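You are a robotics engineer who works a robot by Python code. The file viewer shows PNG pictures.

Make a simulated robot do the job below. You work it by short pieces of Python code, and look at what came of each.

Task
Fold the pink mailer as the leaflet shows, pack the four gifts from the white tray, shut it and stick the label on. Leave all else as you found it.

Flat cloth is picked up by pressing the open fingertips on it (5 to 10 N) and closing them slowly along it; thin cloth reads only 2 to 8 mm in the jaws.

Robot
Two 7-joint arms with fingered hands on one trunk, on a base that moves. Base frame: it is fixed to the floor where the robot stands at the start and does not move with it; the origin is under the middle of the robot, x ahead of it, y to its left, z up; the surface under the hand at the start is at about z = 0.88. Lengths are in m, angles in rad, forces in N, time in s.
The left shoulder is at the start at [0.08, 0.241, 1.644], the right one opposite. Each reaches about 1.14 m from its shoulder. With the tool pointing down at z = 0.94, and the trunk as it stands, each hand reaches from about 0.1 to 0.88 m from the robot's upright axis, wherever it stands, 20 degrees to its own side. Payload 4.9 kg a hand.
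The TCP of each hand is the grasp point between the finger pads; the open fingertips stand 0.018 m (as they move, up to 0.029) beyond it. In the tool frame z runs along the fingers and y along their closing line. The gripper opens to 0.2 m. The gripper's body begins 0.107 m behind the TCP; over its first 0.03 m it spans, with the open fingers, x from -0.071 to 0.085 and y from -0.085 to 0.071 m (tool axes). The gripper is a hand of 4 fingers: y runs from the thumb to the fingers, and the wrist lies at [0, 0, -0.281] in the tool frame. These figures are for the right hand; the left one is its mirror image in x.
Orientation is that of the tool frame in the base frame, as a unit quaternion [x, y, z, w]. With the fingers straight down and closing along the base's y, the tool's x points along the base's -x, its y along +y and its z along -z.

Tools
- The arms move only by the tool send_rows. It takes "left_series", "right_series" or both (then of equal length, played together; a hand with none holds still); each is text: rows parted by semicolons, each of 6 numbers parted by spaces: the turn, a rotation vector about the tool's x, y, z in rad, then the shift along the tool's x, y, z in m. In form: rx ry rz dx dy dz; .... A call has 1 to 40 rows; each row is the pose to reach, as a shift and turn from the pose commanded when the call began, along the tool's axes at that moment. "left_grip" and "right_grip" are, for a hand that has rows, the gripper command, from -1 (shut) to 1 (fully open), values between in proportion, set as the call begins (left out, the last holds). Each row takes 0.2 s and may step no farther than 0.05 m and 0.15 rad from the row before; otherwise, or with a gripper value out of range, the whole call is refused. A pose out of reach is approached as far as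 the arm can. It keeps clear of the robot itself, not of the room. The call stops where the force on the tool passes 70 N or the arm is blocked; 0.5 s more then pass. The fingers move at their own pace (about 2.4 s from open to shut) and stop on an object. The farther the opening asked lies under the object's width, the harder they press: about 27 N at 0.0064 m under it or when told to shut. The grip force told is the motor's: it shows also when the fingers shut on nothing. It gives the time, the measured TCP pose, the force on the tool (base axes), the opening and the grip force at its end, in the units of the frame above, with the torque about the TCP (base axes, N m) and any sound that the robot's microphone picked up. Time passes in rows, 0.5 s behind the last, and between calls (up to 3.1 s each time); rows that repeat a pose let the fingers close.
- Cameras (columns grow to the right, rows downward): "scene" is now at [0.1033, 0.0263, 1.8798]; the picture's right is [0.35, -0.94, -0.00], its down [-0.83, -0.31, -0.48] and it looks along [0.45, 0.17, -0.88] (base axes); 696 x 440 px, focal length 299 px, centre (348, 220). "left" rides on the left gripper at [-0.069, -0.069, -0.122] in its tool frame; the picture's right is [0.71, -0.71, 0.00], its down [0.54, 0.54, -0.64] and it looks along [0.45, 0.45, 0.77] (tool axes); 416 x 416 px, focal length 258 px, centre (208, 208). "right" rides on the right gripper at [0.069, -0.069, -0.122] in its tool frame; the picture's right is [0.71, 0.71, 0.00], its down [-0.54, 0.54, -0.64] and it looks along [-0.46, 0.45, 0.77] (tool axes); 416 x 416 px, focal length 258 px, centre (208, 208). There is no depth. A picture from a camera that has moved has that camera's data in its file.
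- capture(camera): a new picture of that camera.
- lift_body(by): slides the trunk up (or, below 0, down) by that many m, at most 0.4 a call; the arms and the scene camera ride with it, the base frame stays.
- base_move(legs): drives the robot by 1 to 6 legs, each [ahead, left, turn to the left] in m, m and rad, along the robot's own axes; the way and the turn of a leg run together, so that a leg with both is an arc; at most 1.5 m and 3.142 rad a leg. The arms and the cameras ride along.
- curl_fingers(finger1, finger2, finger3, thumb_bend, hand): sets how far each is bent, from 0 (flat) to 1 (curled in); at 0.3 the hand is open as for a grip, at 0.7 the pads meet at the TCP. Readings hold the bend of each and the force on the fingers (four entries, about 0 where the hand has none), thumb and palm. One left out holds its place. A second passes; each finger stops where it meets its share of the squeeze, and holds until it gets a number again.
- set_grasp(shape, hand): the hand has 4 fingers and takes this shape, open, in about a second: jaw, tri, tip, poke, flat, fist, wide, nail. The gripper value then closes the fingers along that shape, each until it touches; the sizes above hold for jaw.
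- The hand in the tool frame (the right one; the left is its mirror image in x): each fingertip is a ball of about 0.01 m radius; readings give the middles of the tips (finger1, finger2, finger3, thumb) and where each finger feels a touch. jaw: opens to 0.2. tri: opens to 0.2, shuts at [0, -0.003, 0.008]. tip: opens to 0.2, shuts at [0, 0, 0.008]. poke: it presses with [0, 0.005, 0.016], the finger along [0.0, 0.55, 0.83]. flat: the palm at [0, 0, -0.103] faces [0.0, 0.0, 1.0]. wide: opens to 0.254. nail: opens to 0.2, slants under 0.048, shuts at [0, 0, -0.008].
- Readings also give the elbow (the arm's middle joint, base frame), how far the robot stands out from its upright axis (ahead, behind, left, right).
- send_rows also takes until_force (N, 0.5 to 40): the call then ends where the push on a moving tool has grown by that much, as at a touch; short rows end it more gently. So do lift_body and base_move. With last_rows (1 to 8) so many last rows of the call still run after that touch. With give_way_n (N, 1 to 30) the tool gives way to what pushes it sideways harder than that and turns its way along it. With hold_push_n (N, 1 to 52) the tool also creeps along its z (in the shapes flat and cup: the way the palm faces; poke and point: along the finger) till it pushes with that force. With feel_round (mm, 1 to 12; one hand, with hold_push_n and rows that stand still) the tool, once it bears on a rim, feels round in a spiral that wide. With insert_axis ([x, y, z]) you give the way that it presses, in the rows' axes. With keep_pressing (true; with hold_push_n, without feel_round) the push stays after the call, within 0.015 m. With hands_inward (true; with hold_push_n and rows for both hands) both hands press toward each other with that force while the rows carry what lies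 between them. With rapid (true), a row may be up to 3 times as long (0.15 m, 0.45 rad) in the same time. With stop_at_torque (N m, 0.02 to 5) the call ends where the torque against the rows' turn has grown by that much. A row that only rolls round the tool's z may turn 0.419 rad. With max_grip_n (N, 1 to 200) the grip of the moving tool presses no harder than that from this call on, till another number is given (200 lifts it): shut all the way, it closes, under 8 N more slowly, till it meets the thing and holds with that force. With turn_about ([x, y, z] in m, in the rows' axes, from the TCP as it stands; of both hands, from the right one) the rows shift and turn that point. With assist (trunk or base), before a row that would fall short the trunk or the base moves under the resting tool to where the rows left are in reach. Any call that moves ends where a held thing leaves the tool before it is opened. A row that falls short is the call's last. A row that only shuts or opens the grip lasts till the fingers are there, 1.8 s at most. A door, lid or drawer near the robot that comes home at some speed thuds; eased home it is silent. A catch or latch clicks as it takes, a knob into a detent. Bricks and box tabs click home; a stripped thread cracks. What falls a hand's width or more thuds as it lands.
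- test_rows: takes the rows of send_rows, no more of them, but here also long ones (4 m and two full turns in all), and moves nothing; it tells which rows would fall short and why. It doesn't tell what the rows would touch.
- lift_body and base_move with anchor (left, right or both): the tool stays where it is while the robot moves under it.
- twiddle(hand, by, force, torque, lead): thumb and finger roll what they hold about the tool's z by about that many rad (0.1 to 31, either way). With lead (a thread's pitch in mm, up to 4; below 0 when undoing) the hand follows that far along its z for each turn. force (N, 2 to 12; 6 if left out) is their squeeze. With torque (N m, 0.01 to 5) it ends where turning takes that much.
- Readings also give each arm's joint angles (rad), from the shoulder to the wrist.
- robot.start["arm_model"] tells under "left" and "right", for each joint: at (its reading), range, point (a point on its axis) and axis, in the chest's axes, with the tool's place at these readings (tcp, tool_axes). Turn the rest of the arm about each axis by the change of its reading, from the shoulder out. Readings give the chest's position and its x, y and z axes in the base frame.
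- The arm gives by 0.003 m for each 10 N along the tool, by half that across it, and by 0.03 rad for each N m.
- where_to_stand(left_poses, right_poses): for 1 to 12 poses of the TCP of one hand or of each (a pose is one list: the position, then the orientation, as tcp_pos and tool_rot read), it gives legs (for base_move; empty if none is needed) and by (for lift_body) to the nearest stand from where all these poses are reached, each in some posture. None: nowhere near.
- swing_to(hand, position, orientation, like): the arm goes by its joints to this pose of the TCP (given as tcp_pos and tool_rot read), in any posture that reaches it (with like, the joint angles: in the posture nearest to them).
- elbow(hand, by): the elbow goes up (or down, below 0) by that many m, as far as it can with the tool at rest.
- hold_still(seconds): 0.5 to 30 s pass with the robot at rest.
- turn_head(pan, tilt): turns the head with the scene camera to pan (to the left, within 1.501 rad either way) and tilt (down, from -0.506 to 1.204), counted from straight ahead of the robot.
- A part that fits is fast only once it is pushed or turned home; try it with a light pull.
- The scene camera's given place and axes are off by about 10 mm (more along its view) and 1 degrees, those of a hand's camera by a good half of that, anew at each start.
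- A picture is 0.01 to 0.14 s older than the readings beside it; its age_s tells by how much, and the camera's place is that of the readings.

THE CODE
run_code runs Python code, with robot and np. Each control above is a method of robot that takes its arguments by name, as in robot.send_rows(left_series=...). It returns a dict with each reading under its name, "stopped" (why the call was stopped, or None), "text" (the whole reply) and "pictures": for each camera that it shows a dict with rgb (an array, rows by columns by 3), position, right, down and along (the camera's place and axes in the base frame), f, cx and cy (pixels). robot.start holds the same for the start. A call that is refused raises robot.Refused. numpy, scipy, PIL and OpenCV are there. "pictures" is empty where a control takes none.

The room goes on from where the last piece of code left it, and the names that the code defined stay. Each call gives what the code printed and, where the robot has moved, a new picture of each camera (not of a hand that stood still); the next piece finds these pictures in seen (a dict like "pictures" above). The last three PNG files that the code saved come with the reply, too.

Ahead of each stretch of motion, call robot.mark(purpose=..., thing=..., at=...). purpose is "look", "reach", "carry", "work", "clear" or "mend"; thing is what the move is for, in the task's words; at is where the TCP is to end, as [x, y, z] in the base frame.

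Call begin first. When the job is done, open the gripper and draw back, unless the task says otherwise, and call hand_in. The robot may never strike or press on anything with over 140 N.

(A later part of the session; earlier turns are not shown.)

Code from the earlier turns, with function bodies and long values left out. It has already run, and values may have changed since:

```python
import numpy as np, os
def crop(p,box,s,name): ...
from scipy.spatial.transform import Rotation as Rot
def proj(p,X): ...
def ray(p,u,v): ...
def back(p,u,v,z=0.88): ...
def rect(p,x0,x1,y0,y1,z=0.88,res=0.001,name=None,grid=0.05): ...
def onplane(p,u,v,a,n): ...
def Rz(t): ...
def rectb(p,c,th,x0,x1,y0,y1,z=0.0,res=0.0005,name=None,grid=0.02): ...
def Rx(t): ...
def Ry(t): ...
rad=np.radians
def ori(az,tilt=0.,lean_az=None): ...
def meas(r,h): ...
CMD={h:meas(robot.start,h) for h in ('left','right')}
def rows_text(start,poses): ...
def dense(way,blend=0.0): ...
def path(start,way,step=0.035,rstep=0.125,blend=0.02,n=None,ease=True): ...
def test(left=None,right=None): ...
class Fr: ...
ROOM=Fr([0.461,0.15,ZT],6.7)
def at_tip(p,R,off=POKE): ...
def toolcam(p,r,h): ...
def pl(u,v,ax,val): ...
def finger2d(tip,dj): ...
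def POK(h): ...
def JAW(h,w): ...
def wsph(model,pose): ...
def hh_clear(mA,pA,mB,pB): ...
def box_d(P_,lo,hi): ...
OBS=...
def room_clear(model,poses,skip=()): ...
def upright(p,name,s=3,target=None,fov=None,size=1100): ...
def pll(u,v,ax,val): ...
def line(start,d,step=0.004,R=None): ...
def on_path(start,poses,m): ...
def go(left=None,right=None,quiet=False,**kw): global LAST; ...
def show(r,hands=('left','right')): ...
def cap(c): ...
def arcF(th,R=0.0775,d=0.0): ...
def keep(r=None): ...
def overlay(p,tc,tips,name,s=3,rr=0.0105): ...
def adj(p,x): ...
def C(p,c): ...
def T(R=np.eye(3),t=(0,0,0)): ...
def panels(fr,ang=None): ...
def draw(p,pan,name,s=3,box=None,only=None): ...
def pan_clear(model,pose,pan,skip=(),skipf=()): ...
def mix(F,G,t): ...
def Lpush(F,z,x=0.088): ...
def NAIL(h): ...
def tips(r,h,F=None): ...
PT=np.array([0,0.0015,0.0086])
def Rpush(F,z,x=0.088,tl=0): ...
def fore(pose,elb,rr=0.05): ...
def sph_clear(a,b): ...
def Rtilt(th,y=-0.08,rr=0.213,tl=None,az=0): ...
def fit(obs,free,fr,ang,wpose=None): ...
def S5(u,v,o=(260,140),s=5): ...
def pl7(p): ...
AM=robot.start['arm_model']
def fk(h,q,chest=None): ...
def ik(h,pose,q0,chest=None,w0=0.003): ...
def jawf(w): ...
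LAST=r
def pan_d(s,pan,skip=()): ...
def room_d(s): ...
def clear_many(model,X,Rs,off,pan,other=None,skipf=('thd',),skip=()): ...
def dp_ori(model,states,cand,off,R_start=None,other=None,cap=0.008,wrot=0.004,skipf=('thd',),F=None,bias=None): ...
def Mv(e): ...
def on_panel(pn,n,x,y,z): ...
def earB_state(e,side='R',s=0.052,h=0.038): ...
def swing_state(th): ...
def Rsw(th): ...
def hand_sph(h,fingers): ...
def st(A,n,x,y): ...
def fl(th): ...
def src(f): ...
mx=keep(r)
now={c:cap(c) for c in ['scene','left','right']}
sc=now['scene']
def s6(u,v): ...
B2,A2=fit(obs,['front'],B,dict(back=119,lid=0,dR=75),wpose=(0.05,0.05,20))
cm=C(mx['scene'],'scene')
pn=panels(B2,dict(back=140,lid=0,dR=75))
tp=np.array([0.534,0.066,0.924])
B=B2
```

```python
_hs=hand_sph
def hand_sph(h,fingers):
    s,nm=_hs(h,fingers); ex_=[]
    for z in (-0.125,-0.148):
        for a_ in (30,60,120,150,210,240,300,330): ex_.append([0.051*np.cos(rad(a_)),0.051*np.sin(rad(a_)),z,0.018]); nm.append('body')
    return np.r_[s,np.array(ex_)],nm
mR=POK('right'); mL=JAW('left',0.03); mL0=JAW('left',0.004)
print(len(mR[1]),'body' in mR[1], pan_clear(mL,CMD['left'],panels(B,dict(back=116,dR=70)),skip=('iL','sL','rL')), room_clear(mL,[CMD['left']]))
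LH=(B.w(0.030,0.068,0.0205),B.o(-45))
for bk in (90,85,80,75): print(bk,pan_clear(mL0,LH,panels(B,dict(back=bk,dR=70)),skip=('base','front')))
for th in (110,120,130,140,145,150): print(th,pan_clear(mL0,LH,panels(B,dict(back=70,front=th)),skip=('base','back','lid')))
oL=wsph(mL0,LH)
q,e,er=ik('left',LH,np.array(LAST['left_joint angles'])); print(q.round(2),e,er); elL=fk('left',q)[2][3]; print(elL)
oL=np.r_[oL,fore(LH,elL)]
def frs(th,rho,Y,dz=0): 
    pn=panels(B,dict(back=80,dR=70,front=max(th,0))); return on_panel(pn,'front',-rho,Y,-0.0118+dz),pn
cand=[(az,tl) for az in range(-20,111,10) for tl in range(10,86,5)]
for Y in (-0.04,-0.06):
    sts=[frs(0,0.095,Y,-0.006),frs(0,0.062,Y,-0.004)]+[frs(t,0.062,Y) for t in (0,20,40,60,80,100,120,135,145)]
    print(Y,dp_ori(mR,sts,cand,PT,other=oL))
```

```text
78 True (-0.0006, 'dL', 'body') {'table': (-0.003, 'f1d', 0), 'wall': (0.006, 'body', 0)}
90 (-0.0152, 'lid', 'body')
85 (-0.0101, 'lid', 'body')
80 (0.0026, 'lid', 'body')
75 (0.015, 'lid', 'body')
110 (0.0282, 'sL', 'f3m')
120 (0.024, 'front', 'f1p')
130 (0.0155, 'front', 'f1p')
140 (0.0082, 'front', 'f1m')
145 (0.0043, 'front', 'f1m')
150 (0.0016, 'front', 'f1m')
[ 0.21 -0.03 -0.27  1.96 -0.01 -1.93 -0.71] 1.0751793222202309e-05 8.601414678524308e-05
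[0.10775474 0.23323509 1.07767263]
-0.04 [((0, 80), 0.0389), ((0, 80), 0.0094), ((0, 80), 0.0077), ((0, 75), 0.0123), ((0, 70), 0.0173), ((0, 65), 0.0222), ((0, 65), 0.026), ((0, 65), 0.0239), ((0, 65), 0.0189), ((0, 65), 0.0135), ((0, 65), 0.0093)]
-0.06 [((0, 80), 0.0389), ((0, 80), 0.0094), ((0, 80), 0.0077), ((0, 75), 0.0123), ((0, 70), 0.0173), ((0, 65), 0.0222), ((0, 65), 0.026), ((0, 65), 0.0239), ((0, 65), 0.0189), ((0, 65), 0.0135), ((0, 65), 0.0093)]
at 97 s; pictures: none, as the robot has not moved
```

```python
qR=np.array(LAST['right_joint angles'])
azs=list(range(0,101,10)); tls=list(range(30,96,5))
def table(X,pn,other,azs=azs,tls=tls,model=mR,off=PT,skipf=('thd',),skip=()):
    Rs=np.array([B.o(a_,t_) for a_ in azs for t_ in tls]); c=clear_many(model,X,Rs,off,pn,other,skipf,skip).reshape(len(azs),len(tls))
    print('   tilt',' '.join('%4d'%t_ for t_ in tls))
    for a_,row in zip(azs,c): print('az %4d'%a_,' '.join('%4d'%round(x*1000) if x>-0.003 else '   .' for x in row))
for th,rho,Y in [(0,0.062,-0.06),(45,0.062,-0.06),(100,0.062,-0.06),(145,0.062,-0.06)]:
    print(th); table(*frs(th,rho,Y,-0.002 if th==0 else 0),oL)
X,_=frs(0,0.095,-0.06,-0.006)
for az,tl in [(0,50),(20,55),(40,60),(50,65),(60,70),(70,75)]:
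    ps=at_tip(X,B.o(az,tl),PT); q,e,er=ik('right',ps,np.array([0.4,0.3,-0.6,1.9,0.6,-1.0,0.0])); w=ps[0]+ps[1]@np.array([0,0,-0.281])
    print(az,tl,q.round(2),round(e,4),round(er,3),'wrist',w.round(3),'elb',fk('right',q)[2][3].round(3))
print(np.array(AM['right']['range']).round(2).tolist())
```

```text
0
   tilt   30   35   40   45   50   55   60   65   70   75   80   85   90   95
az    0   -2   -1    1    1    1    2    3    4    5    7    8   10   12   14
az   10   -3   -1   -1    .    .    .    .    .    .   -1    1    3    6    8
az   20    .   -2   -1    .    .    .    .    .    .    .    .   -1    2    5
az   30    .    .   -2    .    .    .    .    .    .    .    .    .    1    5
az   40    .    .    .    .    .    .    .    .    .    .    .    .    1    5
az   50    .    .    .    .    .    .    .    .    .    .    .    .    1    5
az   60    .    .    .    .    .    .    .    .    .    .    .    .    1    4
az   70    .    .    .    .    .    .    .    .    .    .    .    .    .    .
az   80    .    .    .    .    .    .    .    .    .    .    .    .    .    .
az   90    .    .    .    .    .    .    .    .    .    .    .    .    .    .
az  100    .    .    .    .    .    .    .    .    .    .    .    .    .    .
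45
   tilt   30   35   40   45   50   55   60   65   70   75   80   85   90   95
az    0    6    8    9   11   12   14   16   17   19   21   22   24   25   26
az   10   -1   -1    0    1    2    4    6    7    9   11   13   15   17   19
az   20   -1   -3    .    .    .    .    .    .   -1    1    4    6    8   10
az   30    5    2   -1    .    .    .    .    .    .    .    .   -2    0    2
az   40    6    5    2   -1    .    .    .    .    .    .    .    .    .    .
az   50    3    5    4    1   -2    .    .    .    .    .    .    .    .    .
az   60    0    2    4    6    3    0    .    .    .    .    .    .    .    .
az   70   -3   -1    0    3    4    6    3    0   -3    .    .    .    .    .
az   80    .    .    .    .   -2    1    5   -1   -2    .    .    .    .    .
az   90    .    .    .    .    .    .    .    .    .    .    .    .    .    .
az  100    .    .    .    .    .    .    .    .    .    .    .    .    .    .
100
   tilt   30   35   40   45   50   55   60   65   70   75   80   85   90   95
az    0   23   25   26   26   26   25   25   24   23   22   20   19   17   15
az   10   15   16   17   18   19   20   21   22   22   21   20   19   17   15
az   20    7    8    8    9    9    9   10   10   11   11   11   11   10   10
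az   30    4    2    1    1    0   -1   -1   -1   -1   -1   -1   -1   -1   -2
az   40    6    4    1   -1   -3    .    .    .    .    .    .    .    .    .
az   50   11    8    6    3    0    .    .    .    .    .    .    .    .    .
az   60   13   10    8    5    2   -1    .    .    .    .    .    .    .    .
az   70    9    9    9    7    3    0    .    .    .    .    .    .    .    .
az   80    5    5    4    4    4    3    2   -1   -2   -3    .    .    .    .
az   90    1    0    0   -1   -1   -2   -3    .    .    .    .    .    .    .
az  100    .    .    .    .    .    .    .    .    .    .    .    .    .    .
145
   tilt   30   35   40   45   50   55   60   65   70   75   80   85   90   95
az    0   19   20   19   17   15   13   11    9    7    5    2    0   -2    .
az   10   22   20   19   17   15   13   11    9    7    5    2    0   -3    .
az   20   21   20   18   16   14   13   10    8    6    4    2   -1    .    .
az   30   17   17   16   14   13   11    9    7    5    3    1   -2    .    .
az   40   12   16   14   12   10    8    5    3    0   -2    .    .    .    .
az   50    9   15   13   12   10    8    6    3    1   -2    .    .    .    .
az   60    8   13   11    9    8    6    4    2    0   -2    .    .    .    .
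az   70    2    5    9    7    5    3    1   -1   -3    .    .    .    .    .
az   80   -1   -2   -1    2    3    1   -1    .    .    .    .    .    .    .
az   90    .    .    .    .    .   -2    .    .    .    .    .    .    .    .
az  100    .    .    .    .    .    .    .    .    .    .    .    .    .    .
0 50 [-0.24 -0.56 -0.76  1.88 -1.18 -1.03  1.22] 0.0001 0.001 wrist [0.087 0.076 1.049] elb [-0.132 -0.266  1.13 ]
20 55 [ 0.3  -0.97 -0.55  1.95 -0.06 -0.17 -0.49] 0.0 0.001 wrist [ 0.088 -0.005  1.028] elb [-0.248 -0.121  1.243]
40 60 [-0.27 -0.75 -0.33  1.97  0.22 -0.24 -0.5 ] 0.0 0.0 wrist [ 0.12  -0.085  1.007] elb [-0.19  -0.305  1.172]
50 65 [-0.71 -0.68 -0.11  1.93  0.39 -0.14 -0.49] 0.0001 0.001 wrist [ 0.144 -0.124  0.985] elb [-0.112 -0.404  1.152]
60 70 [ 0.13 -0.73 -0.22  1.87  1.28 -0.89 -1.82] 0.0001 0.001 wrist [ 0.177 -0.159  0.961] elb [-0.182 -0.199  1.163]
70 75 [ 0.24 -0.63 -0.2   1.78  1.31 -1.19 -1.92] 0.0001 0.001 wrist [ 0.218 -0.185  0.937] elb [-0.143 -0.181  1.141]
[[-1.87, 1.87], [-1.15, 2.16], [-2.57, 2.57], [0.03, 2.57], [-2.86, 2.86], [-2.01, 2.01], [-3.0, 3.0]]
at 97 s; pictures: none, as the robot has not moved
```

```python
X,_=frs(0,0.095,-0.06,-0.006)
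for az,tl in [(0,30),(0,45),(0,60),(20,85),(40,95),(55,100),(65,110)]:
    ps=at_tip(X,B.o(az,tl),PT); w=ps[0]+ps[1]@np.array([0,0,-0.281])
    mid=at_tip(B.w(0.0,-0.24,0.08),B.o(70,55),PT)
    print('==',az,tl,w.round(3)); test(right=[at_tip(B.w(0.15,-0.22,0.1),B.o(90,65),PT),mid,ps])
```

```text
== 0 30 [0.164 0.077 1.114]
right hand would fall short: row 3 (row 3: the arm would meet the robot's body; short by 0.109 m and 0.524 rad; another posture of the arm reaches the last pose; with assist the robot looks for a place from which the rows are in reach)
right fingertips at the last pose, as now bent (base frame): [[0.283, 0.114, 0.905], [0.313, 0.079, 0.921], [0.284, 0.045, 0.904], [0.307, 0.079, 0.864]]
== 0 45 [0.104 0.077 1.067]
right hand would fall short: row 3 (row 3: the arm would meet the robot's body; short by 0.132 m and 0.611 rad; another posture of the arm reaches the last pose; with assist the robot looks for a place from which the rows are in reach)
right fingertips at the last pose, as now bent (base frame): [[0.273, 0.114, 0.897], [0.298, 0.079, 0.921], [0.275, 0.045, 0.896], [0.307, 0.079, 0.863]]
== 0 60 [0.058 0.076 1.007]
right hand would fall short: row 3 (row 3: the arm would meet the robot's body; short by 0.13 m and 0.593 rad; the last pose is in reach with the trunk moved by -0.05 m; with assist the robot looks for a place from which the rows are in reach)
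right fingertips at the last pose, as now bent (base frame): [[0.266, 0.114, 0.887], [0.283, 0.079, 0.916], [0.268, 0.045, 0.886], [0.307, 0.079, 0.863]]
== 20 85 [ 0.04  -0.023  0.887]
every row is in reach
right fingertips at the last pose, as now bent (base frame): [[0.251, 0.095, 0.867], [0.267, 0.063, 0.901], [0.277, 0.031, 0.867], [0.307, 0.079, 0.863]]
== 40 95 [ 0.092 -0.109  0.837]
every row is in reach
right fingertips at the last pose, as now bent (base frame): [[0.25, 0.075, 0.858], [0.27, 0.046, 0.892], [0.295, 0.023, 0.858], [0.308, 0.079, 0.862]]
== 55 100 [ 0.15  -0.156  0.812]
every row is in reach
right fingertips at the last pose, as now bent (base frame): [[0.253, 0.06, 0.854], [0.279, 0.036, 0.888], [0.311, 0.023, 0.854], [0.308, 0.079, 0.862]]
== 65 110 [ 0.199 -0.168  0.763]
every row is in reach
right fingertips at the last pose, as now bent (base frame): [[0.258, 0.053, 0.846], [0.285, 0.028, 0.878], [0.322, 0.026, 0.847], [0.308, 0.079, 0.862]]
at 97 s; pictures: scene
```

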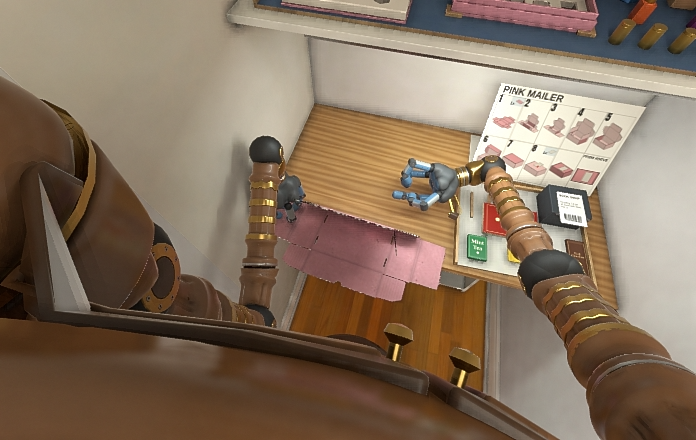

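```python
def cands3(leans,tilts,rolls): return [(l+r_,t_,l) for l in leans for t_ in tilts for r_ in rolls]
cand=cands3(range(20,91,10),range(35,121,5),range(-45,46,15))
def wrist_bias(X,cand,off):
    out=[]
    for c in cand:
        R=B.o(*c); w=X+R@(np.array([0,0,-0.281])-off)
        out.append(0.05*max(0,min(0.26-w[0],w[2]-0.97,w[1]+0.12)))
    return np.array(out)
def dp2(model,states,cand,off,R_start=None,other=None,cap=0.008,wrot=0.004,skipf=('thd',),bias=None,skip=()):
    Rs=np.array([B.o(*c) for c in cand]); Q=Rot.from_matrix(Rs).as_quat()
    ang=2*np.arccos(np.clip(np.abs(Q@Q.T),0,1)); trans=wrot*(ang+3*ang**2)
    cl=[clear_many(model,X,Rs,off,pn,other,skipf,skip) for X,pn in states]
    cost=[np.maximum(cap-c,0)+4*np.maximum(-c,0)+(0 if bias is None else bias(X,Rs)) for c,(X,pn) in zip(cl,states)]
    acc=cost[0]+(0 if R_start is None else wrot*(Rot.from_matrix(Rs).inv()*Rot.from_matrix(R_start)).magnitude()); bp=[]
    for c in cost[1:]:
        m=acc[:,None]+trans; bp.append(m.argmin(0)); acc=m.min(0)+c
    i=int(acc.argmin()); idx=[i]
    for b_ in bp[::-1]: i=int(b_[i]); idx.append(i)
    idx=idx[::-1]
    return [(cand[i],round(float(cl[k][i]),4)) for k,i in enumerate(idx)]
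def bR(X,Rs):
    w=X+Rs@np.array([0,0,-0.29]); return 0.1*np.maximum(0,np.minimum(np.minimum(0.26-w[:,0],w[:,2]-0.97),w[:,1]+0.14))
TF=[0,0,15,30,45,60,80,100,120,135,145]
for Y in (-0.05,-0.075):
    sts=[frs(0,0.097,Y-0.01,-0.006),frs(0,0.064,Y,-0.003)]+[frs(t,0.064,Y) for t in TF[2:]]
    o=dp2(mR,sts,cand,PT,other=oL,bias=bR); print(Y,o)
```

```text
-0.05 [((65, 85, 20), 0.0302), ((65, 85, 20), 0.0095), ((65, 85, 20), 0.0118), ((65, 85, 20), 0.0137), ((65, 85, 20), 0.0162), ((65, 85, 20), 0.0186), ((65, 85, 20), 0.0174), ((65, 85, 20), 0.014), ((65, 85, 20), 0.0088), ((70, 55, 40), 0.0096), ((70, 55, 40), 0.0077)]
-0.075 [((5, 70, 50), 0.0174), ((5, 70, 50), 0.0087), ((5, 70, 50), 0.0093), ((5, 65, 50), 0.0099), ((5, 65, 50), 0.0092), ((5, 65, 50), 0.0107), ((-5, 35, 40), 0.0139), ((-5, 35, 40), 0.0151), ((-5, 35, 40), 0.0143), ((-5, 35, 40), 0.0124), ((-5, 35, 40), 0.0107)]
at 97 s; pictures: none, as the robot has not moved
```

```python
def chk(model,poses,pans,other=None,skipf=('thd',),skip=(),rskip=()):
    best=(9,)
    for k,ps in enumerate(poses):
        pn=pans[k] if isinstance(pans,list) else pans
        c=pan_clear(model,ps,pn,skip=skip,skipf=skipf)
        if c[0]<best[0]: best=(*c,k)
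    out={'pan':best,'room':room_clear(model,poses,rskip)}
    if other is not None:
        from scipy.spatial.distance import cdist
        out['other']=round(min(float((cdist(s[:,:3],other[:,:3])-other[:,3]-s[:,3:4]).min()) for s in [wsph(model,p_) for p_ in poses]),3)
    return out
Rhold=B.o(20,40,60)
w1=at_tip(B.w(0.14,-0.215,0.095),B.o(62,58,68),PT); w2=at_tip(B.w(0.048,-0.232,0.05),Rhold,PT); w3=at_tip(B.w(0.048,-0.232,0.018),Rhold,PT)
p1=path(CMD['right'],[w1,w2,w3],step=0.035,blend=0.03)
pn=panels(B,dict(back=116,dR=68))
print(len(p1),chk(mR,p1,pn)); test(right=p1)
tl=np.interp(TF,[0,15,45,80,120,145],[70,70,65,55,45,42])
sts=[frs(0,0.099,-0.085,-0.007),frs(0,0.064,-0.07,-0.003)]+[frs(t,0.064,-0.07) for t in TF[2:]]
FW=[at_tip(X,B.o(5,t_,50),PT) for (X,_),t_ in zip(sts,tl)]
for ps,(X,pn_),t in zip(FW,sts,TF): print(t,B.b(X).round(3),chk(mR,[ps],pn_,oL))
up=at_tip(B.w(0.03,-0.225,0.05),Rhold,PT); ov=at_tip(B.w(-0.19,-0.11,0.04),B.o(5,62,50),PT)
test(right=[w1,w2,w3,up,ov]+FW)
```

```text
15 {'pan': (0.0134, 'iR', 'thm', 14), 'room': {'trayrim': (-0.013, 'f3m', 14), 'tea': (-0.018, 'f3p', 14), 'table': (0.008, 'thd', 14)}}
every row is in reach
right fingertips at the last pose, as now bent (base frame): [[0.498, -0.088, 0.95], [0.542, -0.109, 0.952], [0.528, -0.143, 0.92], [0.528, -0.09, 0.899]]
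0 [-0.175 -0.085 -0.019] {'pan': (0.0178, 'front', 'f2d', 0), 'room': {}, 'other': 0.166}
0 [-0.139 -0.07  -0.015] {'pan': (0.0087, 'front', 'thm', 0), 'room': {}, 'other': 0.158}
15 [-0.14  -0.07   0.005] {'pan': (0.0093, 'front', 'f2d', 0), 'room': {}, 'other': 0.143}
30 [-0.137 -0.07   0.022] {'pan': (0.0085, 'front', 'f2d', 0), 'room': {}, 'other': 0.129}
45 [-0.129 -0.07   0.037] {'pan': (0.0092, 'front', 'f2d', 0), 'room': {}, 'other': 0.118}
60 [-0.118 -0.07   0.05 ] {'pan': (0.0105, 'eFR', 'f3m', 0), 'room': {}, 'other': 0.107}
80 [-0.098 -0.07   0.061] {'pan': (0.0041, 'eFR', 'f3m', 0), 'room': {}, 'other': 0.096}
100 [-0.076 -0.07   0.065] {'pan': (0.0001, 'eFR', 'f3m', 0), 'room': {}, 'other': 0.089}
120 [-0.054 -0.07   0.061] {'pan': (-0.001, 'eFR', 'f3m', 0), 'room': {}, 'other': 0.072}
135 [-0.039 -0.07   0.054] {'pan': (-0.0016, 'eFR', 'f3m', 0), 'room': {}, 'other': 0.065}
145 [-0.03  -0.07   0.046] {'pan': (-0.0017, 'eFR', 'f3m', 0), 'room': {}, 'other': 0.057}
every row is in reach
right fingertips at the last pose, as now bent (base frame): [[0.42, 0.077, 0.979], [0.458, 0.046, 0.979], [0.435, 0.018, 0.946], [0.447, 0.071, 0.928]]
at 97 s; pictures: scene
```

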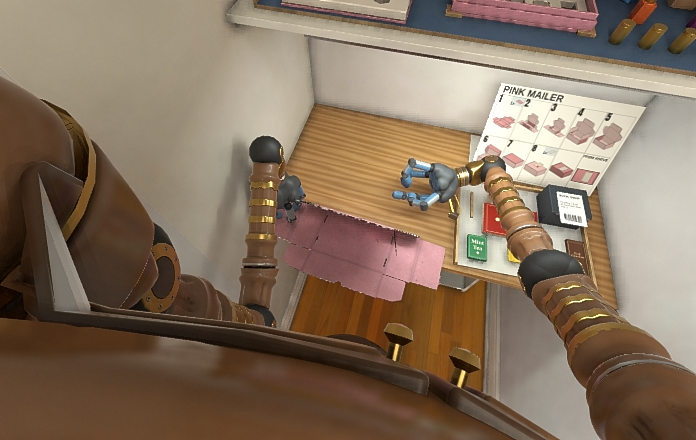

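```python
pn=panels(B,dict(back=116,dR=68))
cand=cands3(range(20,91,10),range(10,61,5),range(-45,46,15))
for XY in [(0.045,-0.232),(0.04,-0.215),(0.02,-0.17)]:
    X=B.w(*XY,0.0118); Rs=np.array([B.o(*c) for c in cand]); c=clear_many(mR,X,Rs,PT,pn,None)
    dist=(Rot.from_matrix(Rs).inv()*Rot.from_matrix(B.o(5,62,50))).magnitude()+(Rot.from_matrix(Rs).inv()*Rot.from_matrix(CMD['right'][1])).magnitude()
    ok=np.where(c>0.006)[0]; ok=ok[np.argsort(dist[ok])][:5]; print(XY,[(cand[i],round(c[i],3),round(dist[i],2)) for i in ok])
lean=np.interp(TF,[0,45,100,145],[50,48,38,36]); tl=np.interp(TF,[0,15,45,80,120,145],[70,70,63,50,42,40])
FW=[at_tip(X,B.o(l_-45,t_,l_),PT) for (X,_),t_,l_ in zip(sts,tl,lean)]
for ps,(X,pn_),t in zip(FW,sts,TF): print(t,B.b(X).round(3),chk(mR,[ps],pn_,oL))
```

```text
(0.045, -0.232) [((65, 35, 80), np.float64(0.006), np.float64(1.99)), ((75, 35, 90), np.float64(0.007), np.float64(2.03)), ((55, 30, 70), np.float64(0.006), np.float64(2.07)), ((65, 30, 80), np.float64(0.01), np.float64(2.1)), ((60, 35, 60), np.float64(0.007), np.float64(2.11))]
(0.04, -0.215) [((55, 35, 70), np.float64(0.007), np.float64(1.96)), ((45, 35, 60), np.float64(0.007), np.float64(1.97)), ((65, 35, 80), np.float64(0.007), np.float64(1.99)), ((60, 30, 90), np.float64(0.008), np.float64(2.04)), ((55, 30, 70), np.float64(0.008), np.float64(2.07))]
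(0.02, -0.17) []
0 [-0.175 -0.085 -0.019] {'pan': (0.0178, 'front', 'f2d', 0), 'room': {}, 'other': 0.166}
0 [-0.139 -0.07  -0.015] {'pan': (0.0087, 'front', 'thm', 0), 'room': {}, 'other': 0.158}
15 [-0.14  -0.07   0.005] {'pan': (0.0092, 'front', 'f2d', 0), 'room': {}, 'other': 0.142}
30 [-0.137 -0.07   0.022] {'pan': (0.009, 'front', 'f2d', 0), 'room': {}, 'other': 0.127}
45 [-0.129 -0.07   0.037] {'pan': (0.0104, 'front', 'f2d', 0), 'room': {}, 'other': 0.114}
60 [-0.118 -0.07   0.05 ] {'pan': (0.0141, 'front', 'f2d', 0), 'room': {}, 'other': 0.1}
80 [-0.098 -0.07   0.061] {'pan': (0.0137, 'eFR', 'f3m', 0), 'room': {}, 'other': 0.086}
100 [-0.076 -0.07   0.065] {'pan': (0.0152, 'eFR', 'f3m', 0), 'room': {}, 'other': 0.07}
120 [-0.054 -0.07   0.061] {'pan': (0.0138, 'eFR', 'f3m', 0), 'room': {}, 'other': 0.056}
135 [-0.039 -0.07   0.054] {'pan': (0.0114, 'eFR', 'f3m', 0), 'room': {}, 'other': 0.046}
145 [-0.03  -0.07   0.046] {'pan': (0.0094, 'eFR', 'f3m', 0), 'room': {}, 'other': 0.038}
at 97 s; pictures: none, as the robot has not moved
```

```python
Rhold=B.o(55,30,70); HX=(0.042,-0.218)
w1=at_tip(B.w(0.14,-0.215,0.105),B.o(72,48,75),PT); w2=at_tip(B.w(*HX,0.055),Rhold,PT); w3=at_tip(B.w(*HX,0.014),Rhold,PT)
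p1=path(CMD['right'],[w1,w2,w3],step=0.035,blend=0.03)
p2=line(p1[-1],np.array([0,0,-0.015]),step=0.005)
c=chk(mR,p1,pn); print(len(p1),c)
tt=robot.test_rows(right_series=rows_text(CMD['right'],p1+p2))['text']; print(tt[:60])
if c['pan'][0]>0.004 and all(v[0]>0.003 for k,v in c['room'].items()) and tt.startswith('every'):
    robot.mark(purpose='reach',thing='right side panel of the pink mailer (to hold it down)',at=[float(x) for x in p2[-1][0]])
    r=go(right=p1+p2); now=keep(r); print(tips(r,'right',B).round(4))
```

```text
12 {'pan': (0.0117, 'iR', 'thm', 11), 'room': {'table': (0.004, 'thd', 11), 'trayrim': (0.016, 'f3m', 11), 'tea': (0.024, 'f3p', 11)}}
every row is in reach
right fingertips at the last pose, as 
t 100.0 stopped: None
  right tcp [0.5206, -0.0817, 0.8918] F [-3.6, -4.4, 11.3] M [0.06, -0.09, -0.05] w 0.0 ff [0.1, 0.1, 0.0, 0.0, 10.9, 0.1] 
     q [1.054, -0.248, -0.935, 1.944, 0.316, -1.679, -1.066] elb [0.0674, -0.1526, 1.087]
   + left_still pressing with : 22
   + left_touch : [[-0.0225, -0.0008, 0.0187], [0.0006, 0.0229, 0.019], [0.0221, -0.0006, 0.0199], [-0.0011, -0.0247, 0.0181]]
   + right_touch : [None, None, None, [-0.0059, 0.0084, 0.0138]]
[[ 0.0027 -0.2242  0.0485]
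 [ 0.0495 -0.2189  0.061 ]
 [ 0.06   -0.2609  0.0382]
 [ 0.0424 -0.2173  0.012 ]]
at 100 s; pictures: scene, right
```

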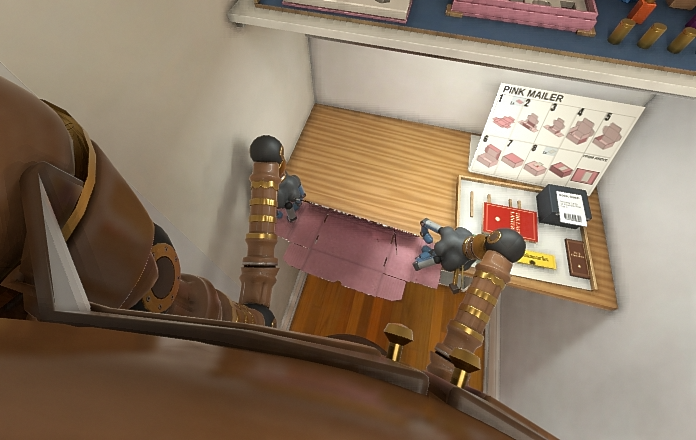

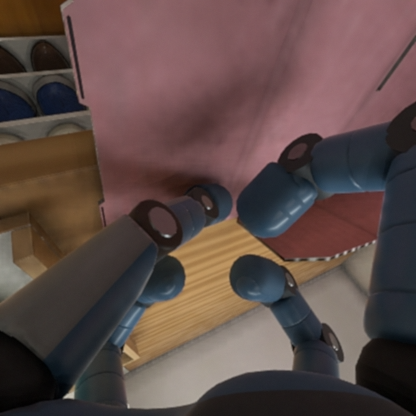

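```python
p0,R0=CMD['left']; b0=B.b(p0); print(b0)
wl=[(B.w(b0[0],b0[1]+0.002,b0[2]+0.012),R0),(B.w(b0[0]-0.002,b0[1]+0.003,b0[2]+0.035),R0),(B.w(b0[0]-0.004,b0[1]+0.003,b0[2]+0.06),R0),(B.w(b0[0]-0.006,b0[1]+0.003,b0[2]+0.07),R0)]
tt=robot.test_rows(left_series=rows_text(CMD['left'],wl))['text']; print(tt[:200]); print(room_clear(mL,wl))
if tt.startswith('every'):
    robot.mark(purpose='clear',thing='left side panel of the pink mailer',at=[float(x) for x in wl[-1][0]])
    r=go(left=wl,left_grip=-0.96); now=keep(r); print(r['left_finger forces'],r['right_finger forces'])
```

```text
[0.01358025 0.24567699 0.01497   ]
every row is in reach
left fingertips at the last pose, as now bent (base frame): [[0.466, 0.371, 0.956], [0.501, 0.376, 0.956], [0.496, 0.41, 0.956], [0.463, 0.406, 0.956]]
{'table': (0.009, 'f1d', 0), 'wall': (0.002, 'body', 2)}
t 105.1 stopped: stopped in row 1 (left hand): the arm was blocked (forearm on something outside); the commanded pose is now the measured one
  left tcp [0.4888, 0.385, 0.9031] F [0.4, -1.9, 6.1] M [-0.18, 0.17, 0.08] w 0.0289 ff [3.6, 0.1, 0.0, 0.1, 2.3, 0.9] 
     q [-1.253, -0.253, 1.398, 1.955, 0.271, -1.901, -0.709] elb [0.0872, 0.3544, 1.0906]
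   + left_touch : [[-0.0261, -0.004, 0.0209], None, None, [0.003, -0.0285, 0.0204]]
   + right_touch : [None, None, None, [-0.0058, -0.0027, 0.0194]]
   + the left forearm leant on something, up to 129 N : 
   + hardest press of base, trunk or arm so far : 116 N
   + stops so far : 1
[3.6, 0.1, 0.0, 0.1, 2.3, 0.9] [0.1, 0.0, 0.0, 0.1, 18.4, 0.0]
at 105 s; hardest press of base, trunk or arm so far: 116 N; pictures: scene, right, left
```

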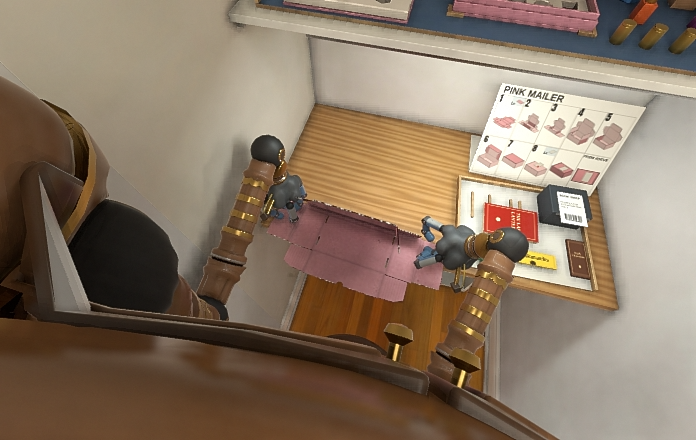

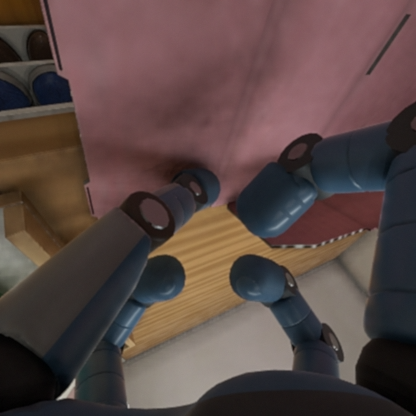

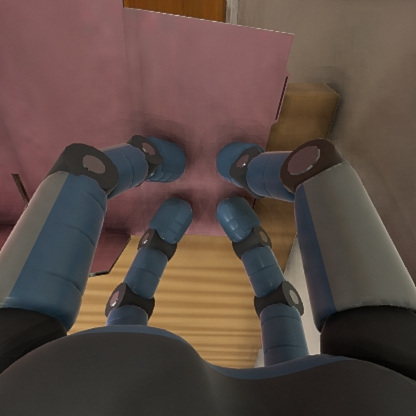

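```python
print(LAST['text'])
print(CMD['left'][0], B.b(CMD['left'][0]))
qL=np.array(LAST['left_joint angles'])
p,R,pts=fk('left',qL); print(pts.round(3)); print([round(0.306-ROOM.b(x)[1],3) for x in pts])
print(np.array(AM['left']['range']).round(2).tolist())
for dz in (0,0.06,0.12,0.2,0.3):
    ch=np.array(LAST['chest position'])+[0,0,dz]; out=[]
    for ps in [CMD['left'],wl[-1],LH,(LH[0]+[-0.08,0,0.08],LH[1])]:
        q,e,er=ik('left',ps,np.array([0.403,-0.023,-0.054,1.955,0.0,-1.929,-1.016]),ch); out.append((round(q[5],2),round(er,3)))
    print(dz,out)
```

```text
time: 105.1
left_tcp_pos: [0.4888, 0.385, 0.9031]
left_tool_rot: [0.897, 0.441, -0.001, 0.003]
left_force: [0.4, -1.9, 6.1]
left_moment: [-0.18, 0.17, 0.08]
left_grip_width: 0.0289
left_grip_force: 0.0
left_shape: jaw
left_bend: [0.62, 0.63, 0.63, 0.64]
left_finger forces: [3.6, 0.1, 0.0, 0.1, 2.3, 0.9]
left_fingertips: [[-0.0278, 0.001, 0.0101], [0.0008, 0.026, 0.0093], [0.0261, -0.001, 0.0091], [0.0, -0.0259, 0.0092]]
left_touch: [[-0.0261, -0.004, 0.0209], -, -, [0.003, -0.0285, 0.0204]]
left_joint angles: [-1.253, -0.253, 1.398, 1.955, 0.271, -1.901, -0.709]
left_elbow: [0.0872, 0.3544, 1.0906]
right_tcp_pos: [0.5243, -0.0819, 0.9015]
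right_tool_rot: [0.282, 0.922, 0.264, 0.02]
right_force: [0.3, -1.3, 17.9]
right_moment: [0.06, -0.14, -0.01]
right_grip_width: 0.0
right_grip_force: 0.1
right_shape: poke
right_bend: [0.75, 0.75, 0.75, 0.85]
right_finger forces: [0.1, 0.0, 0.0, 0.1, 18.4, 0.0]
right_fingertips: [[0.034, 0.0, -0.0389], [-0.0004, 0.0346, -0.0391], [-0.0349, -0.0001, -0.0372], [-0.001, -0.0031, 0.0086]]
right_touch: [-, -, -, [-0.0058, -0.0027, 0.0194]]
right_joint angles: [1.054, -0.25, -0.935, 1.967, 0.323, -1.682, -1.068]
right_elbow: [0.0649, -0.1501, 1.0865]
left joints allow a turn about the tool's z of: [2.967, -3.84]
the left forearm leant on something, up to 129 N
trunk travel left (down, up): [-0.542, 0.298]
robot x, y, heading: [-0.0008, -0.0008, 0.0]
stands out: [0.611, 0.3, 0.457, 0.346]
chest position: [0.0001, 0.0014, 1.5244]
chest axes: [[1.0, -0.0004, -0.0006], [0.0004, 1.0, -0.0007], [0.0006, 0.0007, 1.0]]
head pan, tilt: [0.354, 1.073]
hardest press of base, trunk or arm so far: 116 N
stops so far: 1
stopped in row 1 (left hand): the arm was blocked (forearm on something outside); the commanded pose is now the measured one
[0.48948813 0.38899274 0.90243633] [0.01358025 0.24670471 0.02113633]
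[[0.075 0.241 1.635]
 [0.075 0.241 1.525]
 [0.065 0.273 1.395]
 [0.082 0.354 1.09 ]
 [0.22  0.372 1.095]
 [0.485 0.386 1.187]
 [0.485 0.386 1.117]]
[np.float64(0.17), np.float64(0.17), np.float64(0.137), np.float64(0.059), np.float64(0.057), np.float64(0.074), np.float64(0.075)]
[[-1.87, 1.87], [-1.15, 2.16], [-2.57, 2.57], [0.03, 2.57], [-2.86, 2.86], [-2.01, 2.01], [-3.0, 3.0]]
0 [(np.float64(-1.93), np.float64(0.0)), (np.float64(-1.98), np.float64(0.09)), (np.float64(-1.93), np.float64(0.0)), (np.float64(-1.98), np.float64(0.001))]
0.06 [(np.float64(-1.78), np.float64(0.0)), (np.float64(-1.94), np.float64(0.0)), (np.float64(-1.78), np.float64(0.0)), (np.float64(-1.97), np.float64(0.0))]
0.12 [(np.float64(-1.64), np.float64(0.0)), (np.float64(-1.79), np.float64(0.0)), (np.float64(-1.64), np.float64(0.0)), (np.float64(-1.82), np.float64(0.0))]
0.2 [(np.float64(-1.44), np.float64(0.0)), (np.float64(-1.6), np.float64(0.0)), (np.float64(-1.44), np.float64(0.0)), (np.float64(-1.63), np.float64(0.0))]
0.3 [(np.float64(-1.17), np.float64(0.0)), (np.float64(-1.35), np.float64(0.0)), (np.float64(-1.17), np.float64(0.0)), (np.float64(-1.39), np.float64(0.0))]
at 105 s; hardest press of base, trunk or arm so far: 116 N; pictures: none, as the robot has not moved
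```

```python
def arm(h,poses,q0=None,chest=None,verbose=False):
    q=np.array(LAST[h+'_joint angles']) if q0 is None else np.array(q0); rg=np.array(AM[h]['range'])
    mg=(9,0,0); err=0; wc=9; tc=9; qs=[]
    for k,ps in enumerate(poses):
        q,e,er=ik(h,ps,q,chest); qs.append(q); err=max(err,e+0.2*er)
        m=np.minimum(q-rg[:,0],rg[:,1]-q); j=int(m.argmin())
        if m[j]<mg[0]: mg=(round(float(m[j]),2),j+1,k)
        pts=fk(h,q,chest)[2]; seg=np.r_[np.linspace(pts[2],pts[3],5),np.linspace(pts[3],pts[5],9)]
        Pb=(seg-ROOM.c)@ROOM.R
        wc=min(wc,(0.306-Pb[:,1]).min()-0.06,(Pb[:,1]+0.79).min()-0.06)
        for n_ in ('table','shelf','leaflet','disp'): tc=min(tc,box_d(Pb,*OBS[n_]).min()-0.055)
        if verbose: print(k,q.round(2),pts[3].round(3))
    return dict(margin=mg,err=round(err,4),wall=round(wc,3),furn=round(tc,3),q=qs[-1].round(2))
qL0=np.array([0.403,-0.023,-0.054,1.955,0.0,-1.929,-1.016])
for dz in (0.12,0.16,0.2):
    ch=np.array(LAST['chest position'])+[0,0,dz]
    q=np.array(LAST['right_joint angles'])
    for t in np.linspace(0,1,6): q,_,_=ik('right',CMD['right'],q,np.array(LAST['chest position'])+[0,0,dz*t])
    up=at_tip(B.w(0.03,-0.21,0.05),Rhold,PT); ov=at_tip(B.w(-0.19,-0.11,0.04),B.o(5,62,50),PT)
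    print(dz,q.round(2),arm('right',path(CMD['right'],[up,ov]+FW),q,ch))
    top=(CMD['left'][0]+[0,0,dz],CMD['left'][1])
    print('   L',arm('left',path(top,[(B.w(-0.03,0.2,0.15),B.o(-45)),(B.w(-0.02,0.08,0.09),B.o(-45)),LH]),qL0,ch))
```

```text
0.12 [ 1.07 -0.22 -0.92  1.62  0.35 -1.41 -1.18] {'margin': (0.03, 2, 16), 'err': np.float64(0.0), 'wall': np.float64(0.2), 'furn': np.float64(0.213), 'q': array([ 1.43, -1.12, -0.59,  1.86,  0.19, -0.97, -1.08])}
   L {'margin': (0.06, 6, 1), 'err': np.float64(0.0), 'wall': np.float64(0.023), 'furn': np.float64(0.106), 'q': array([ 0.24, -0.05, -0.29,  1.69, -0.01, -1.64, -0.72])}
0.16 [ 1.08 -0.18 -0.94  1.5   0.38 -1.31 -1.2 ] {'margin': (0.06, 2, 17), 'err': np.float64(0.0), 'wall': np.float64(0.208), 'furn': np.float64(0.213), 'q': array([ 1.51, -1.09, -0.55,  1.75,  0.24, -0.94, -1.2 ])}
   L {'margin': (0.09, 6, 0), 'err': np.float64(0.0), 'wall': np.float64(0.022), 'furn': np.float64(0.09), 'q': array([ 0.24, -0.05, -0.3 ,  1.58, -0.01, -1.54, -0.71])}
0.2 [ 1.08 -0.13 -0.99  1.37  0.43 -1.21 -1.21] {'margin': (0.13, 2, 17), 'err': np.float64(0.0), 'wall': np.float64(0.226), 'furn': np.float64(0.213), 'q': array([ 1.52, -1.02, -0.54,  1.63,  0.28, -0.89, -1.23])}
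   L {'margin': (0.11, 6, 0), 'err': np.float64(0.0), 'wall': np.float64(0.02), 'furn': np.float64(0.079), 'q': array([ 0.24, -0.03, -0.3 ,  1.47, -0.01, -1.44, -0.71])}
at 105 s; hardest press of base, trunk or arm so far: 116 N; pictures: none, as the robot has not moved
```

```python
robot.mark(purpose='mend',thing='left elbow, away from the wall',at=[float(x) for x in LAST['left_tcp_pos']])
r=robot.elbow(hand='left',by=-0.02); LAST=r
for k in ['stopped','left_tcp_pos','left_joint angles','left_elbow','left_force','left_finger forces','right_force']: print(k,r[k])
print([l for l in r['text'].split('\n') if 'lean' in l or 'hardest' in l or 'elbow' in l])
```

```text
stopped None
left_tcp_pos [0.4883, 0.3861, 0.9032]
left_joint angles [-1.173, -0.178, 1.377, 1.957, 0.187, -1.915, -0.794]
left_elbow [0.0892, 0.3222, 1.0829]
left_force [-1.6, -0.8, 3.4]
left_finger forces [0.0, 0.1, 0.0, 0.0, 3.3, 0.1]
right_force [-1.2, -3.9, 13.4]
['left_elbow: [0.0892, 0.3222, 1.0829]', 'right_elbow: [0.0641, -0.1459, 1.0831]', 'the left forearm leant on something, up to 7 N', 'hardest press of base, trunk or arm so far: 116 N']
at 106 s; hardest press of base, trunk or arm so far: 116 N; pictures: scene, left
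```

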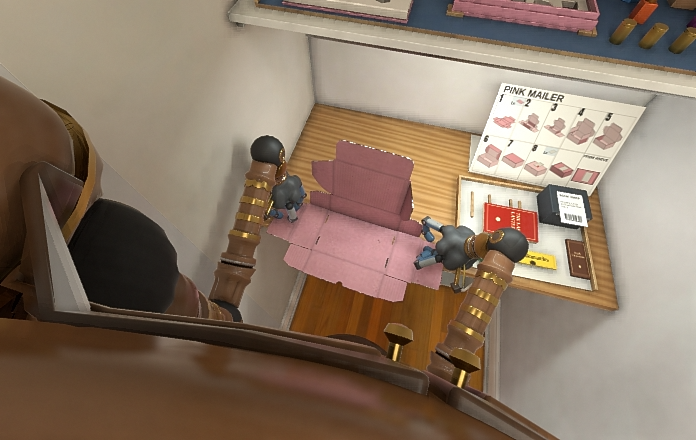

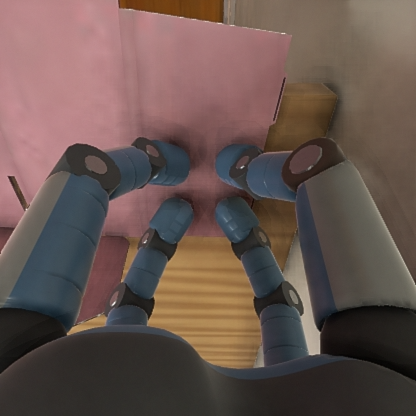

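```python
now={c:cap(c) for c in ['scene','left','right']}; sc=now['scene']
q=np.array([0.209,0.714,-0.831,0.707,1.806,-1.695,-1.504])
for ps in p1+p2: q,e,er=ik('right',ps,q)
print('pred',q.round(2),fk('right',q)[2][3].round(3),'real [1.054,-0.248,-0.935,1.944,0.316,-1.679,-1.066] (0.067,-0.153,1.087)')
crop(sc,(255,130,460,315),6,'b.png')
draw(C(sc,'scene'),panels(B,dict(back=84,lid=0,dR=70)),'a.png',s=6,box=(255,130,460,315))
```

```text
pred [ 0.89 -0.19 -0.83  1.92  0.37 -1.65 -1.  ] [ 0.066 -0.179  1.079] real [1.054,-0.248,-0.935,1.944,0.316,-1.679,-1.066] (0.067,-0.153,1.087)
at 106 s; hardest press of base, trunk or arm so far: 116 N; pictures: b.png, a.png
```

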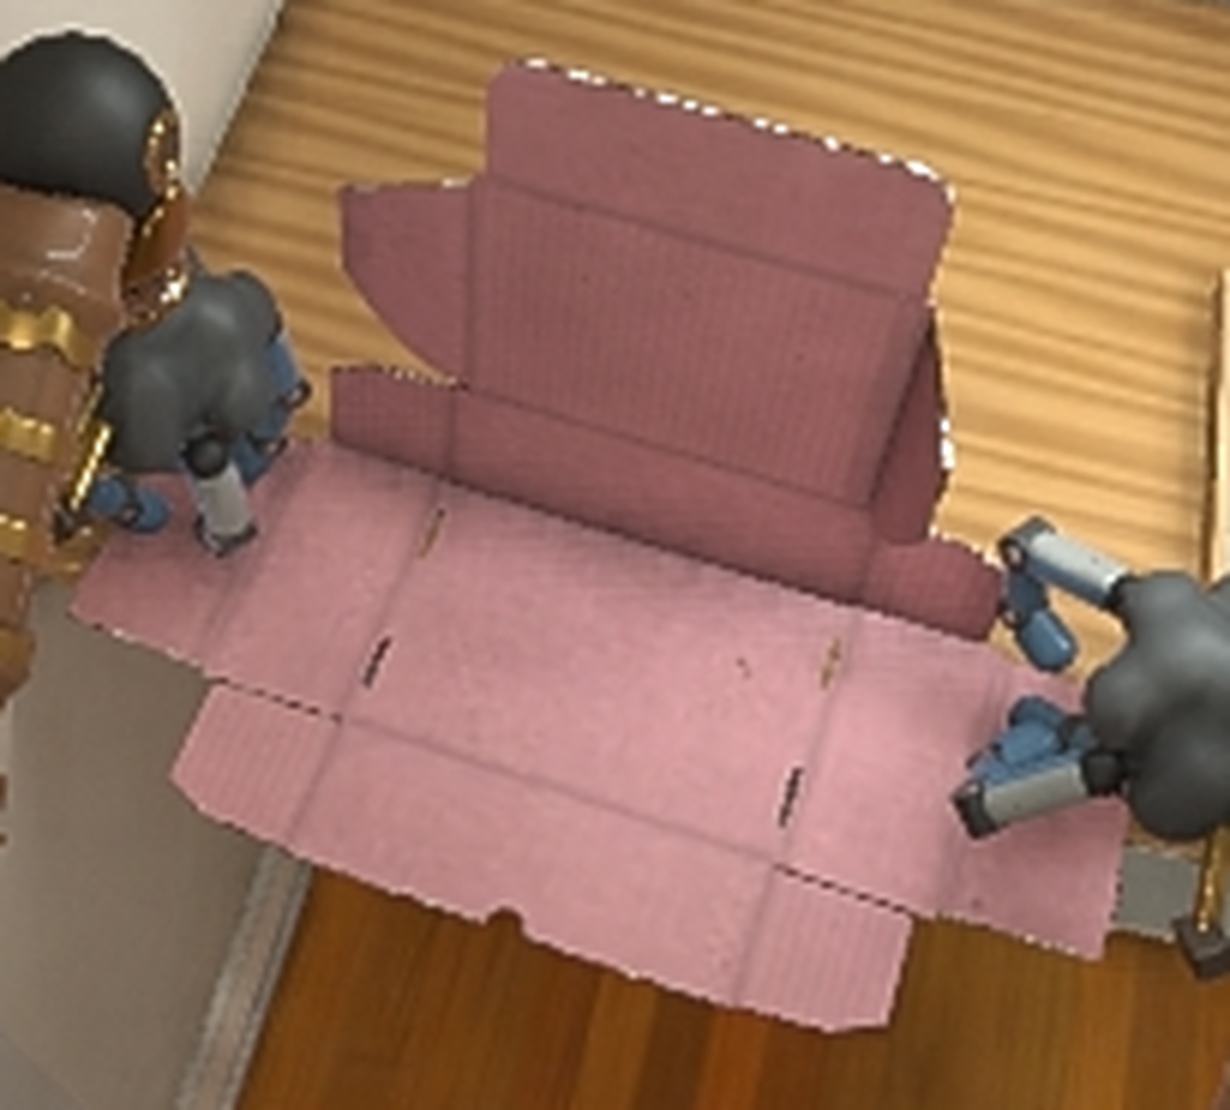

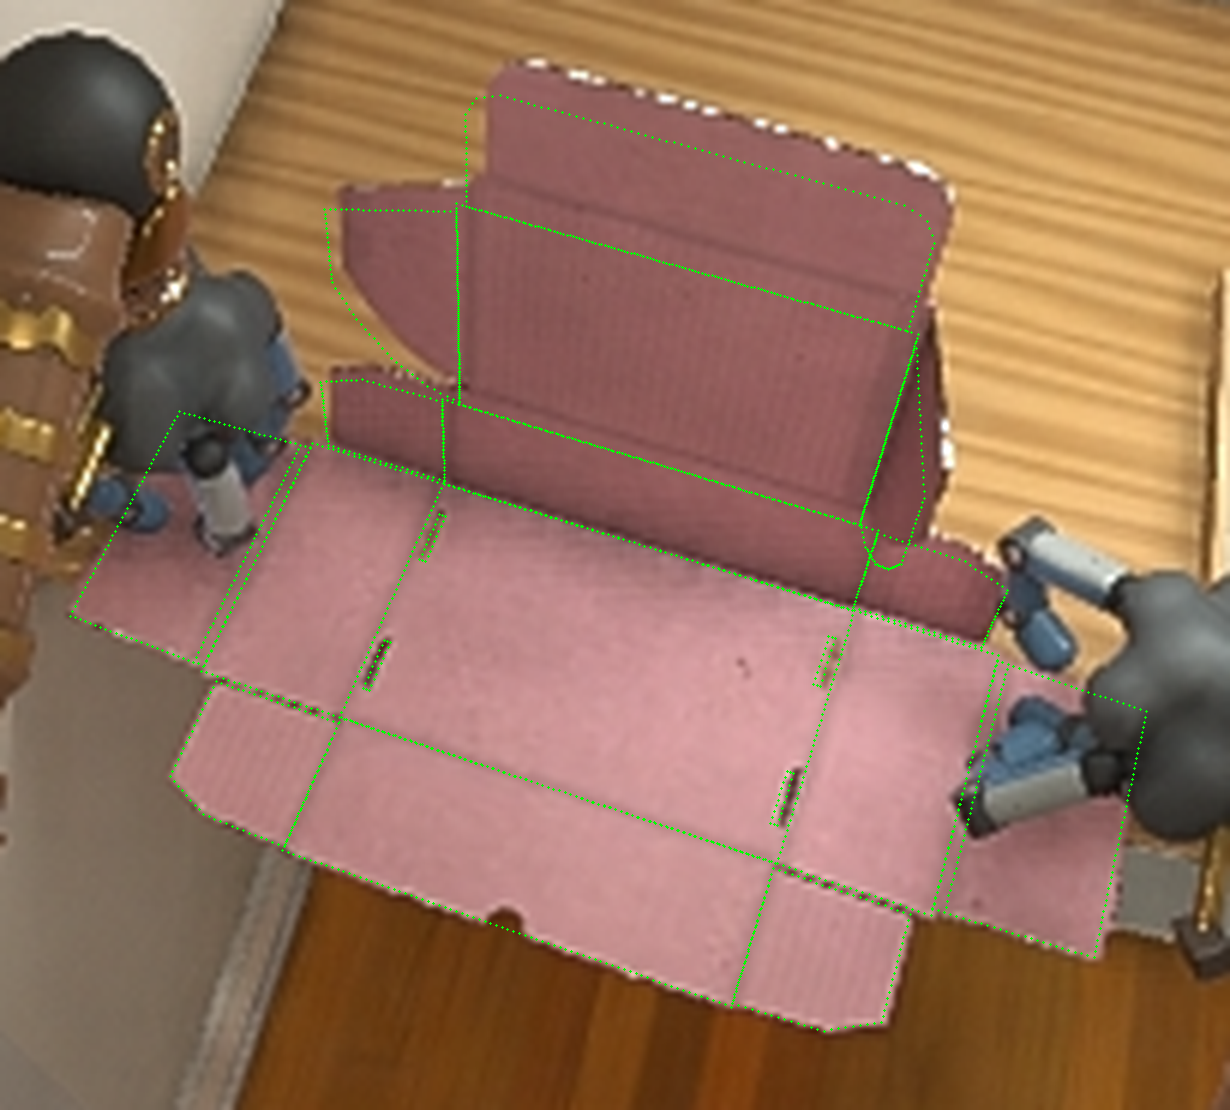

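```python
CMD['left']=meas(LAST,'left'); dz=0.2
ch=np.array(LAST['chest position'])+[0,0,dz]
top=(CMD['left'][0]+[0,0,dz],CMD['left'][1])
LH=(B.w(0.030,0.068,0.0245),B.o(-45))
pl_=path(top,[(B.w(0.0,0.15,0.14),B.o(-45)),(B.w(0.012,0.07,0.06),B.o(-45)),LH],blend=0.04)
q=np.array(LAST['left_joint angles'])
for ps in pl_:
    q,e,er=ik('left',ps,q,ch); pts=fk('left',q,ch)[2]; print(q.round(2),'elbow gap',round(0.306-ROOM.b(pts[3])[1]-0.059,3),pan_clear(mL,ps,panels(B,dict(back=79,dR=70)),skip=('base',)))
```

```text
[-1.16 -0.19  1.32  1.94  0.2  -1.89 -0.77] elbow gap 0.029 (0.0663, 'dL', 'f2m')
[-1.12 -0.23  1.19  1.91  0.23 -1.82 -0.71] elbow gap 0.015 (0.0584, 'dL', 'f2m')
[-1.12 -0.26  1.1   1.89  0.24 -1.77 -0.66] elbow gap 0.009 (0.0537, 'dL', 'f2p')
[-1.12 -0.27  1.03  1.85  0.23 -1.71 -0.62] elbow gap 0.008 (0.052, 'dL', 'f2p')
[-1.14 -0.25  0.99  1.8   0.21 -1.66 -0.59] elbow gap 0.016 (0.0467, 'lid', 'f2p')
[-1.16 -0.22  0.97  1.73  0.18 -1.61 -0.56] elbow gap 0.029 (0.0387, 'lid', 'f2p')
[-1.18 -0.18  0.96  1.65  0.15 -1.55 -0.55] elbow gap 0.047 (0.0286, 'lid', 'f2p')
[-1.18 -0.11  0.99  1.55  0.1  -1.49 -0.59] elbow gap 0.075 (0.0131, 'dL', 'f3p')
[-1.17 -0.07  1.03  1.48  0.06 -1.45 -0.64] elbow gap 0.094 (0.0025, 'back', 'f3p')
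at 106 s; hardest press of base, trunk or arm so far: 116 N; pictures: none, as the robot has not moved
```

```python
LA=(B.w(0.004,0.072,0.085),B.o(-45))
qa=np.array(LAST['left_joint angles']); qb,e,er=ik('left',LA,np.array([0.3,-0.03,-0.3,1.6,0,-1.55,-0.71]),ch); print(qb.round(2),e,er)
pn=panels(B,dict(back=79,dR=70))
for t in np.linspace(0,1,9):
    p,R,pts=fk('left',qa+(qb-qa)*t,ch)
    print(B.b(p).round(3),'elbow gap',round(0.306-ROOM.b(pts[3])[1]-0.059,3),pan_clear(mL,(p,R),pn),room_clear(mL,[(p,R)]))
print(arm('left',path(LA,[LH]),qb,ch,verbose=True))
```

```text
[ 0.28 -0.12 -0.31  1.71 -0.03 -1.6  -0.75] 5.801278951905e-06 2.0869493477260817e-05
[0.01  0.243 0.224] elbow gap 0.032 (0.0772, 'dL', 'f2m') {'wall': (0.008, 'body', 0)}
[-0.001  0.227  0.197] elbow gap 0.041 (0.0696, 'dL', 'f2m') {'wall': (0.023, 'body', 0)}
[-0.01   0.209  0.172] elbow gap 0.052 (0.0643, 'dL', 'f2p') {}
[-0.016  0.187  0.15 ] elbow gap 0.065 (0.0653, 'dL', 'f2p') {}
[-0.018  0.164  0.131] elbow gap 0.078 (0.0646, 'dL', 'f2p') {}
[-0.018  0.14   0.115] elbow gap 0.091 (0.0617, 'lid', 'f2p') {}
[-0.013  0.116  0.103] elbow gap 0.104 (0.0564, 'lid', 'f2p') {}
[-0.006  0.093  0.093] elbow gap 0.115 (0.0489, 'lid', 'f2p') {}
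[0.004 0.072 0.085] elbow gap 0.126 (0.0396, 'dL', 'f3p') {}
0 [ 0.28 -0.08 -0.32  1.6  -0.02 -1.53 -0.73] [0.085 0.23  1.276]
1 [ 0.27 -0.03 -0.33  1.48 -0.01 -1.45 -0.71] [0.104 0.235 1.276]
{'margin': (0.48, 6, 0), 'err': np.float64(0.0), 'wall': np.float64(0.111), 'furn': np.float64(0.167), 'q': array([ 0.27, -0.03, -0.33,  1.48, -0.01, -1.45, -0.71])}
at 106 s; hardest press of base, trunk or arm so far: 116 N; pictures: none, as the robot has not moved
```

```python
def brief(r,hs=('left','right')):
    print('t',r['time'],'stopped',r['stopped'])
    for h in hs: print(' ',h,r[h+'_tcp_pos'],'F',r[h+'_force'],'ff',r[h+'_finger forces'],'w',r[h+'_grip_width'],'q',r[h+'_joint angles'],'elb',r[h+'_elbow'])
    for l in r['text'].split('\n'):
        if 'lean' in l or 'sound' in l or 'heard' in l or 'click' in l or 'thud' in l: print('  +',l)
robot.mark(purpose='clear',thing='left side panel of the pink mailer',at=[float(x) for x in top[0]])
r=robot.lift_body(by=0.2,anchor='right'); LAST=r; brief(r); print(r['chest position'])
CMD['left']=meas(r,'left')
```

```text
t 109.7 stopped None
  left [0.491, 0.3852, 1.1007] F [0.9, -0.6, 0.5] ff [0.0, 0.1, 0.0, 0.0, 0.0, 0.0] w 0.031 q [-1.166, -0.171, 1.375, 1.955, 0.182, -1.911, -0.803] elb [0.0891, 0.3218, 1.2847]
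  right [0.5232, -0.0808, 0.8988] F [-2.8, -2.4, 15.4] ff [0.0, 0.0, 0.0, 0.1, 14.9, 0.0] w 0.0 q [1.084, -0.185, -0.932, 1.44, 0.398, -1.243, -1.26] elb [0.0806, -0.1731, 1.2803]
[0.0029, 0.0028, 1.7232]
at 110 s; hardest press of base, trunk or arm so far: 116 N; pictures: scene, left
```

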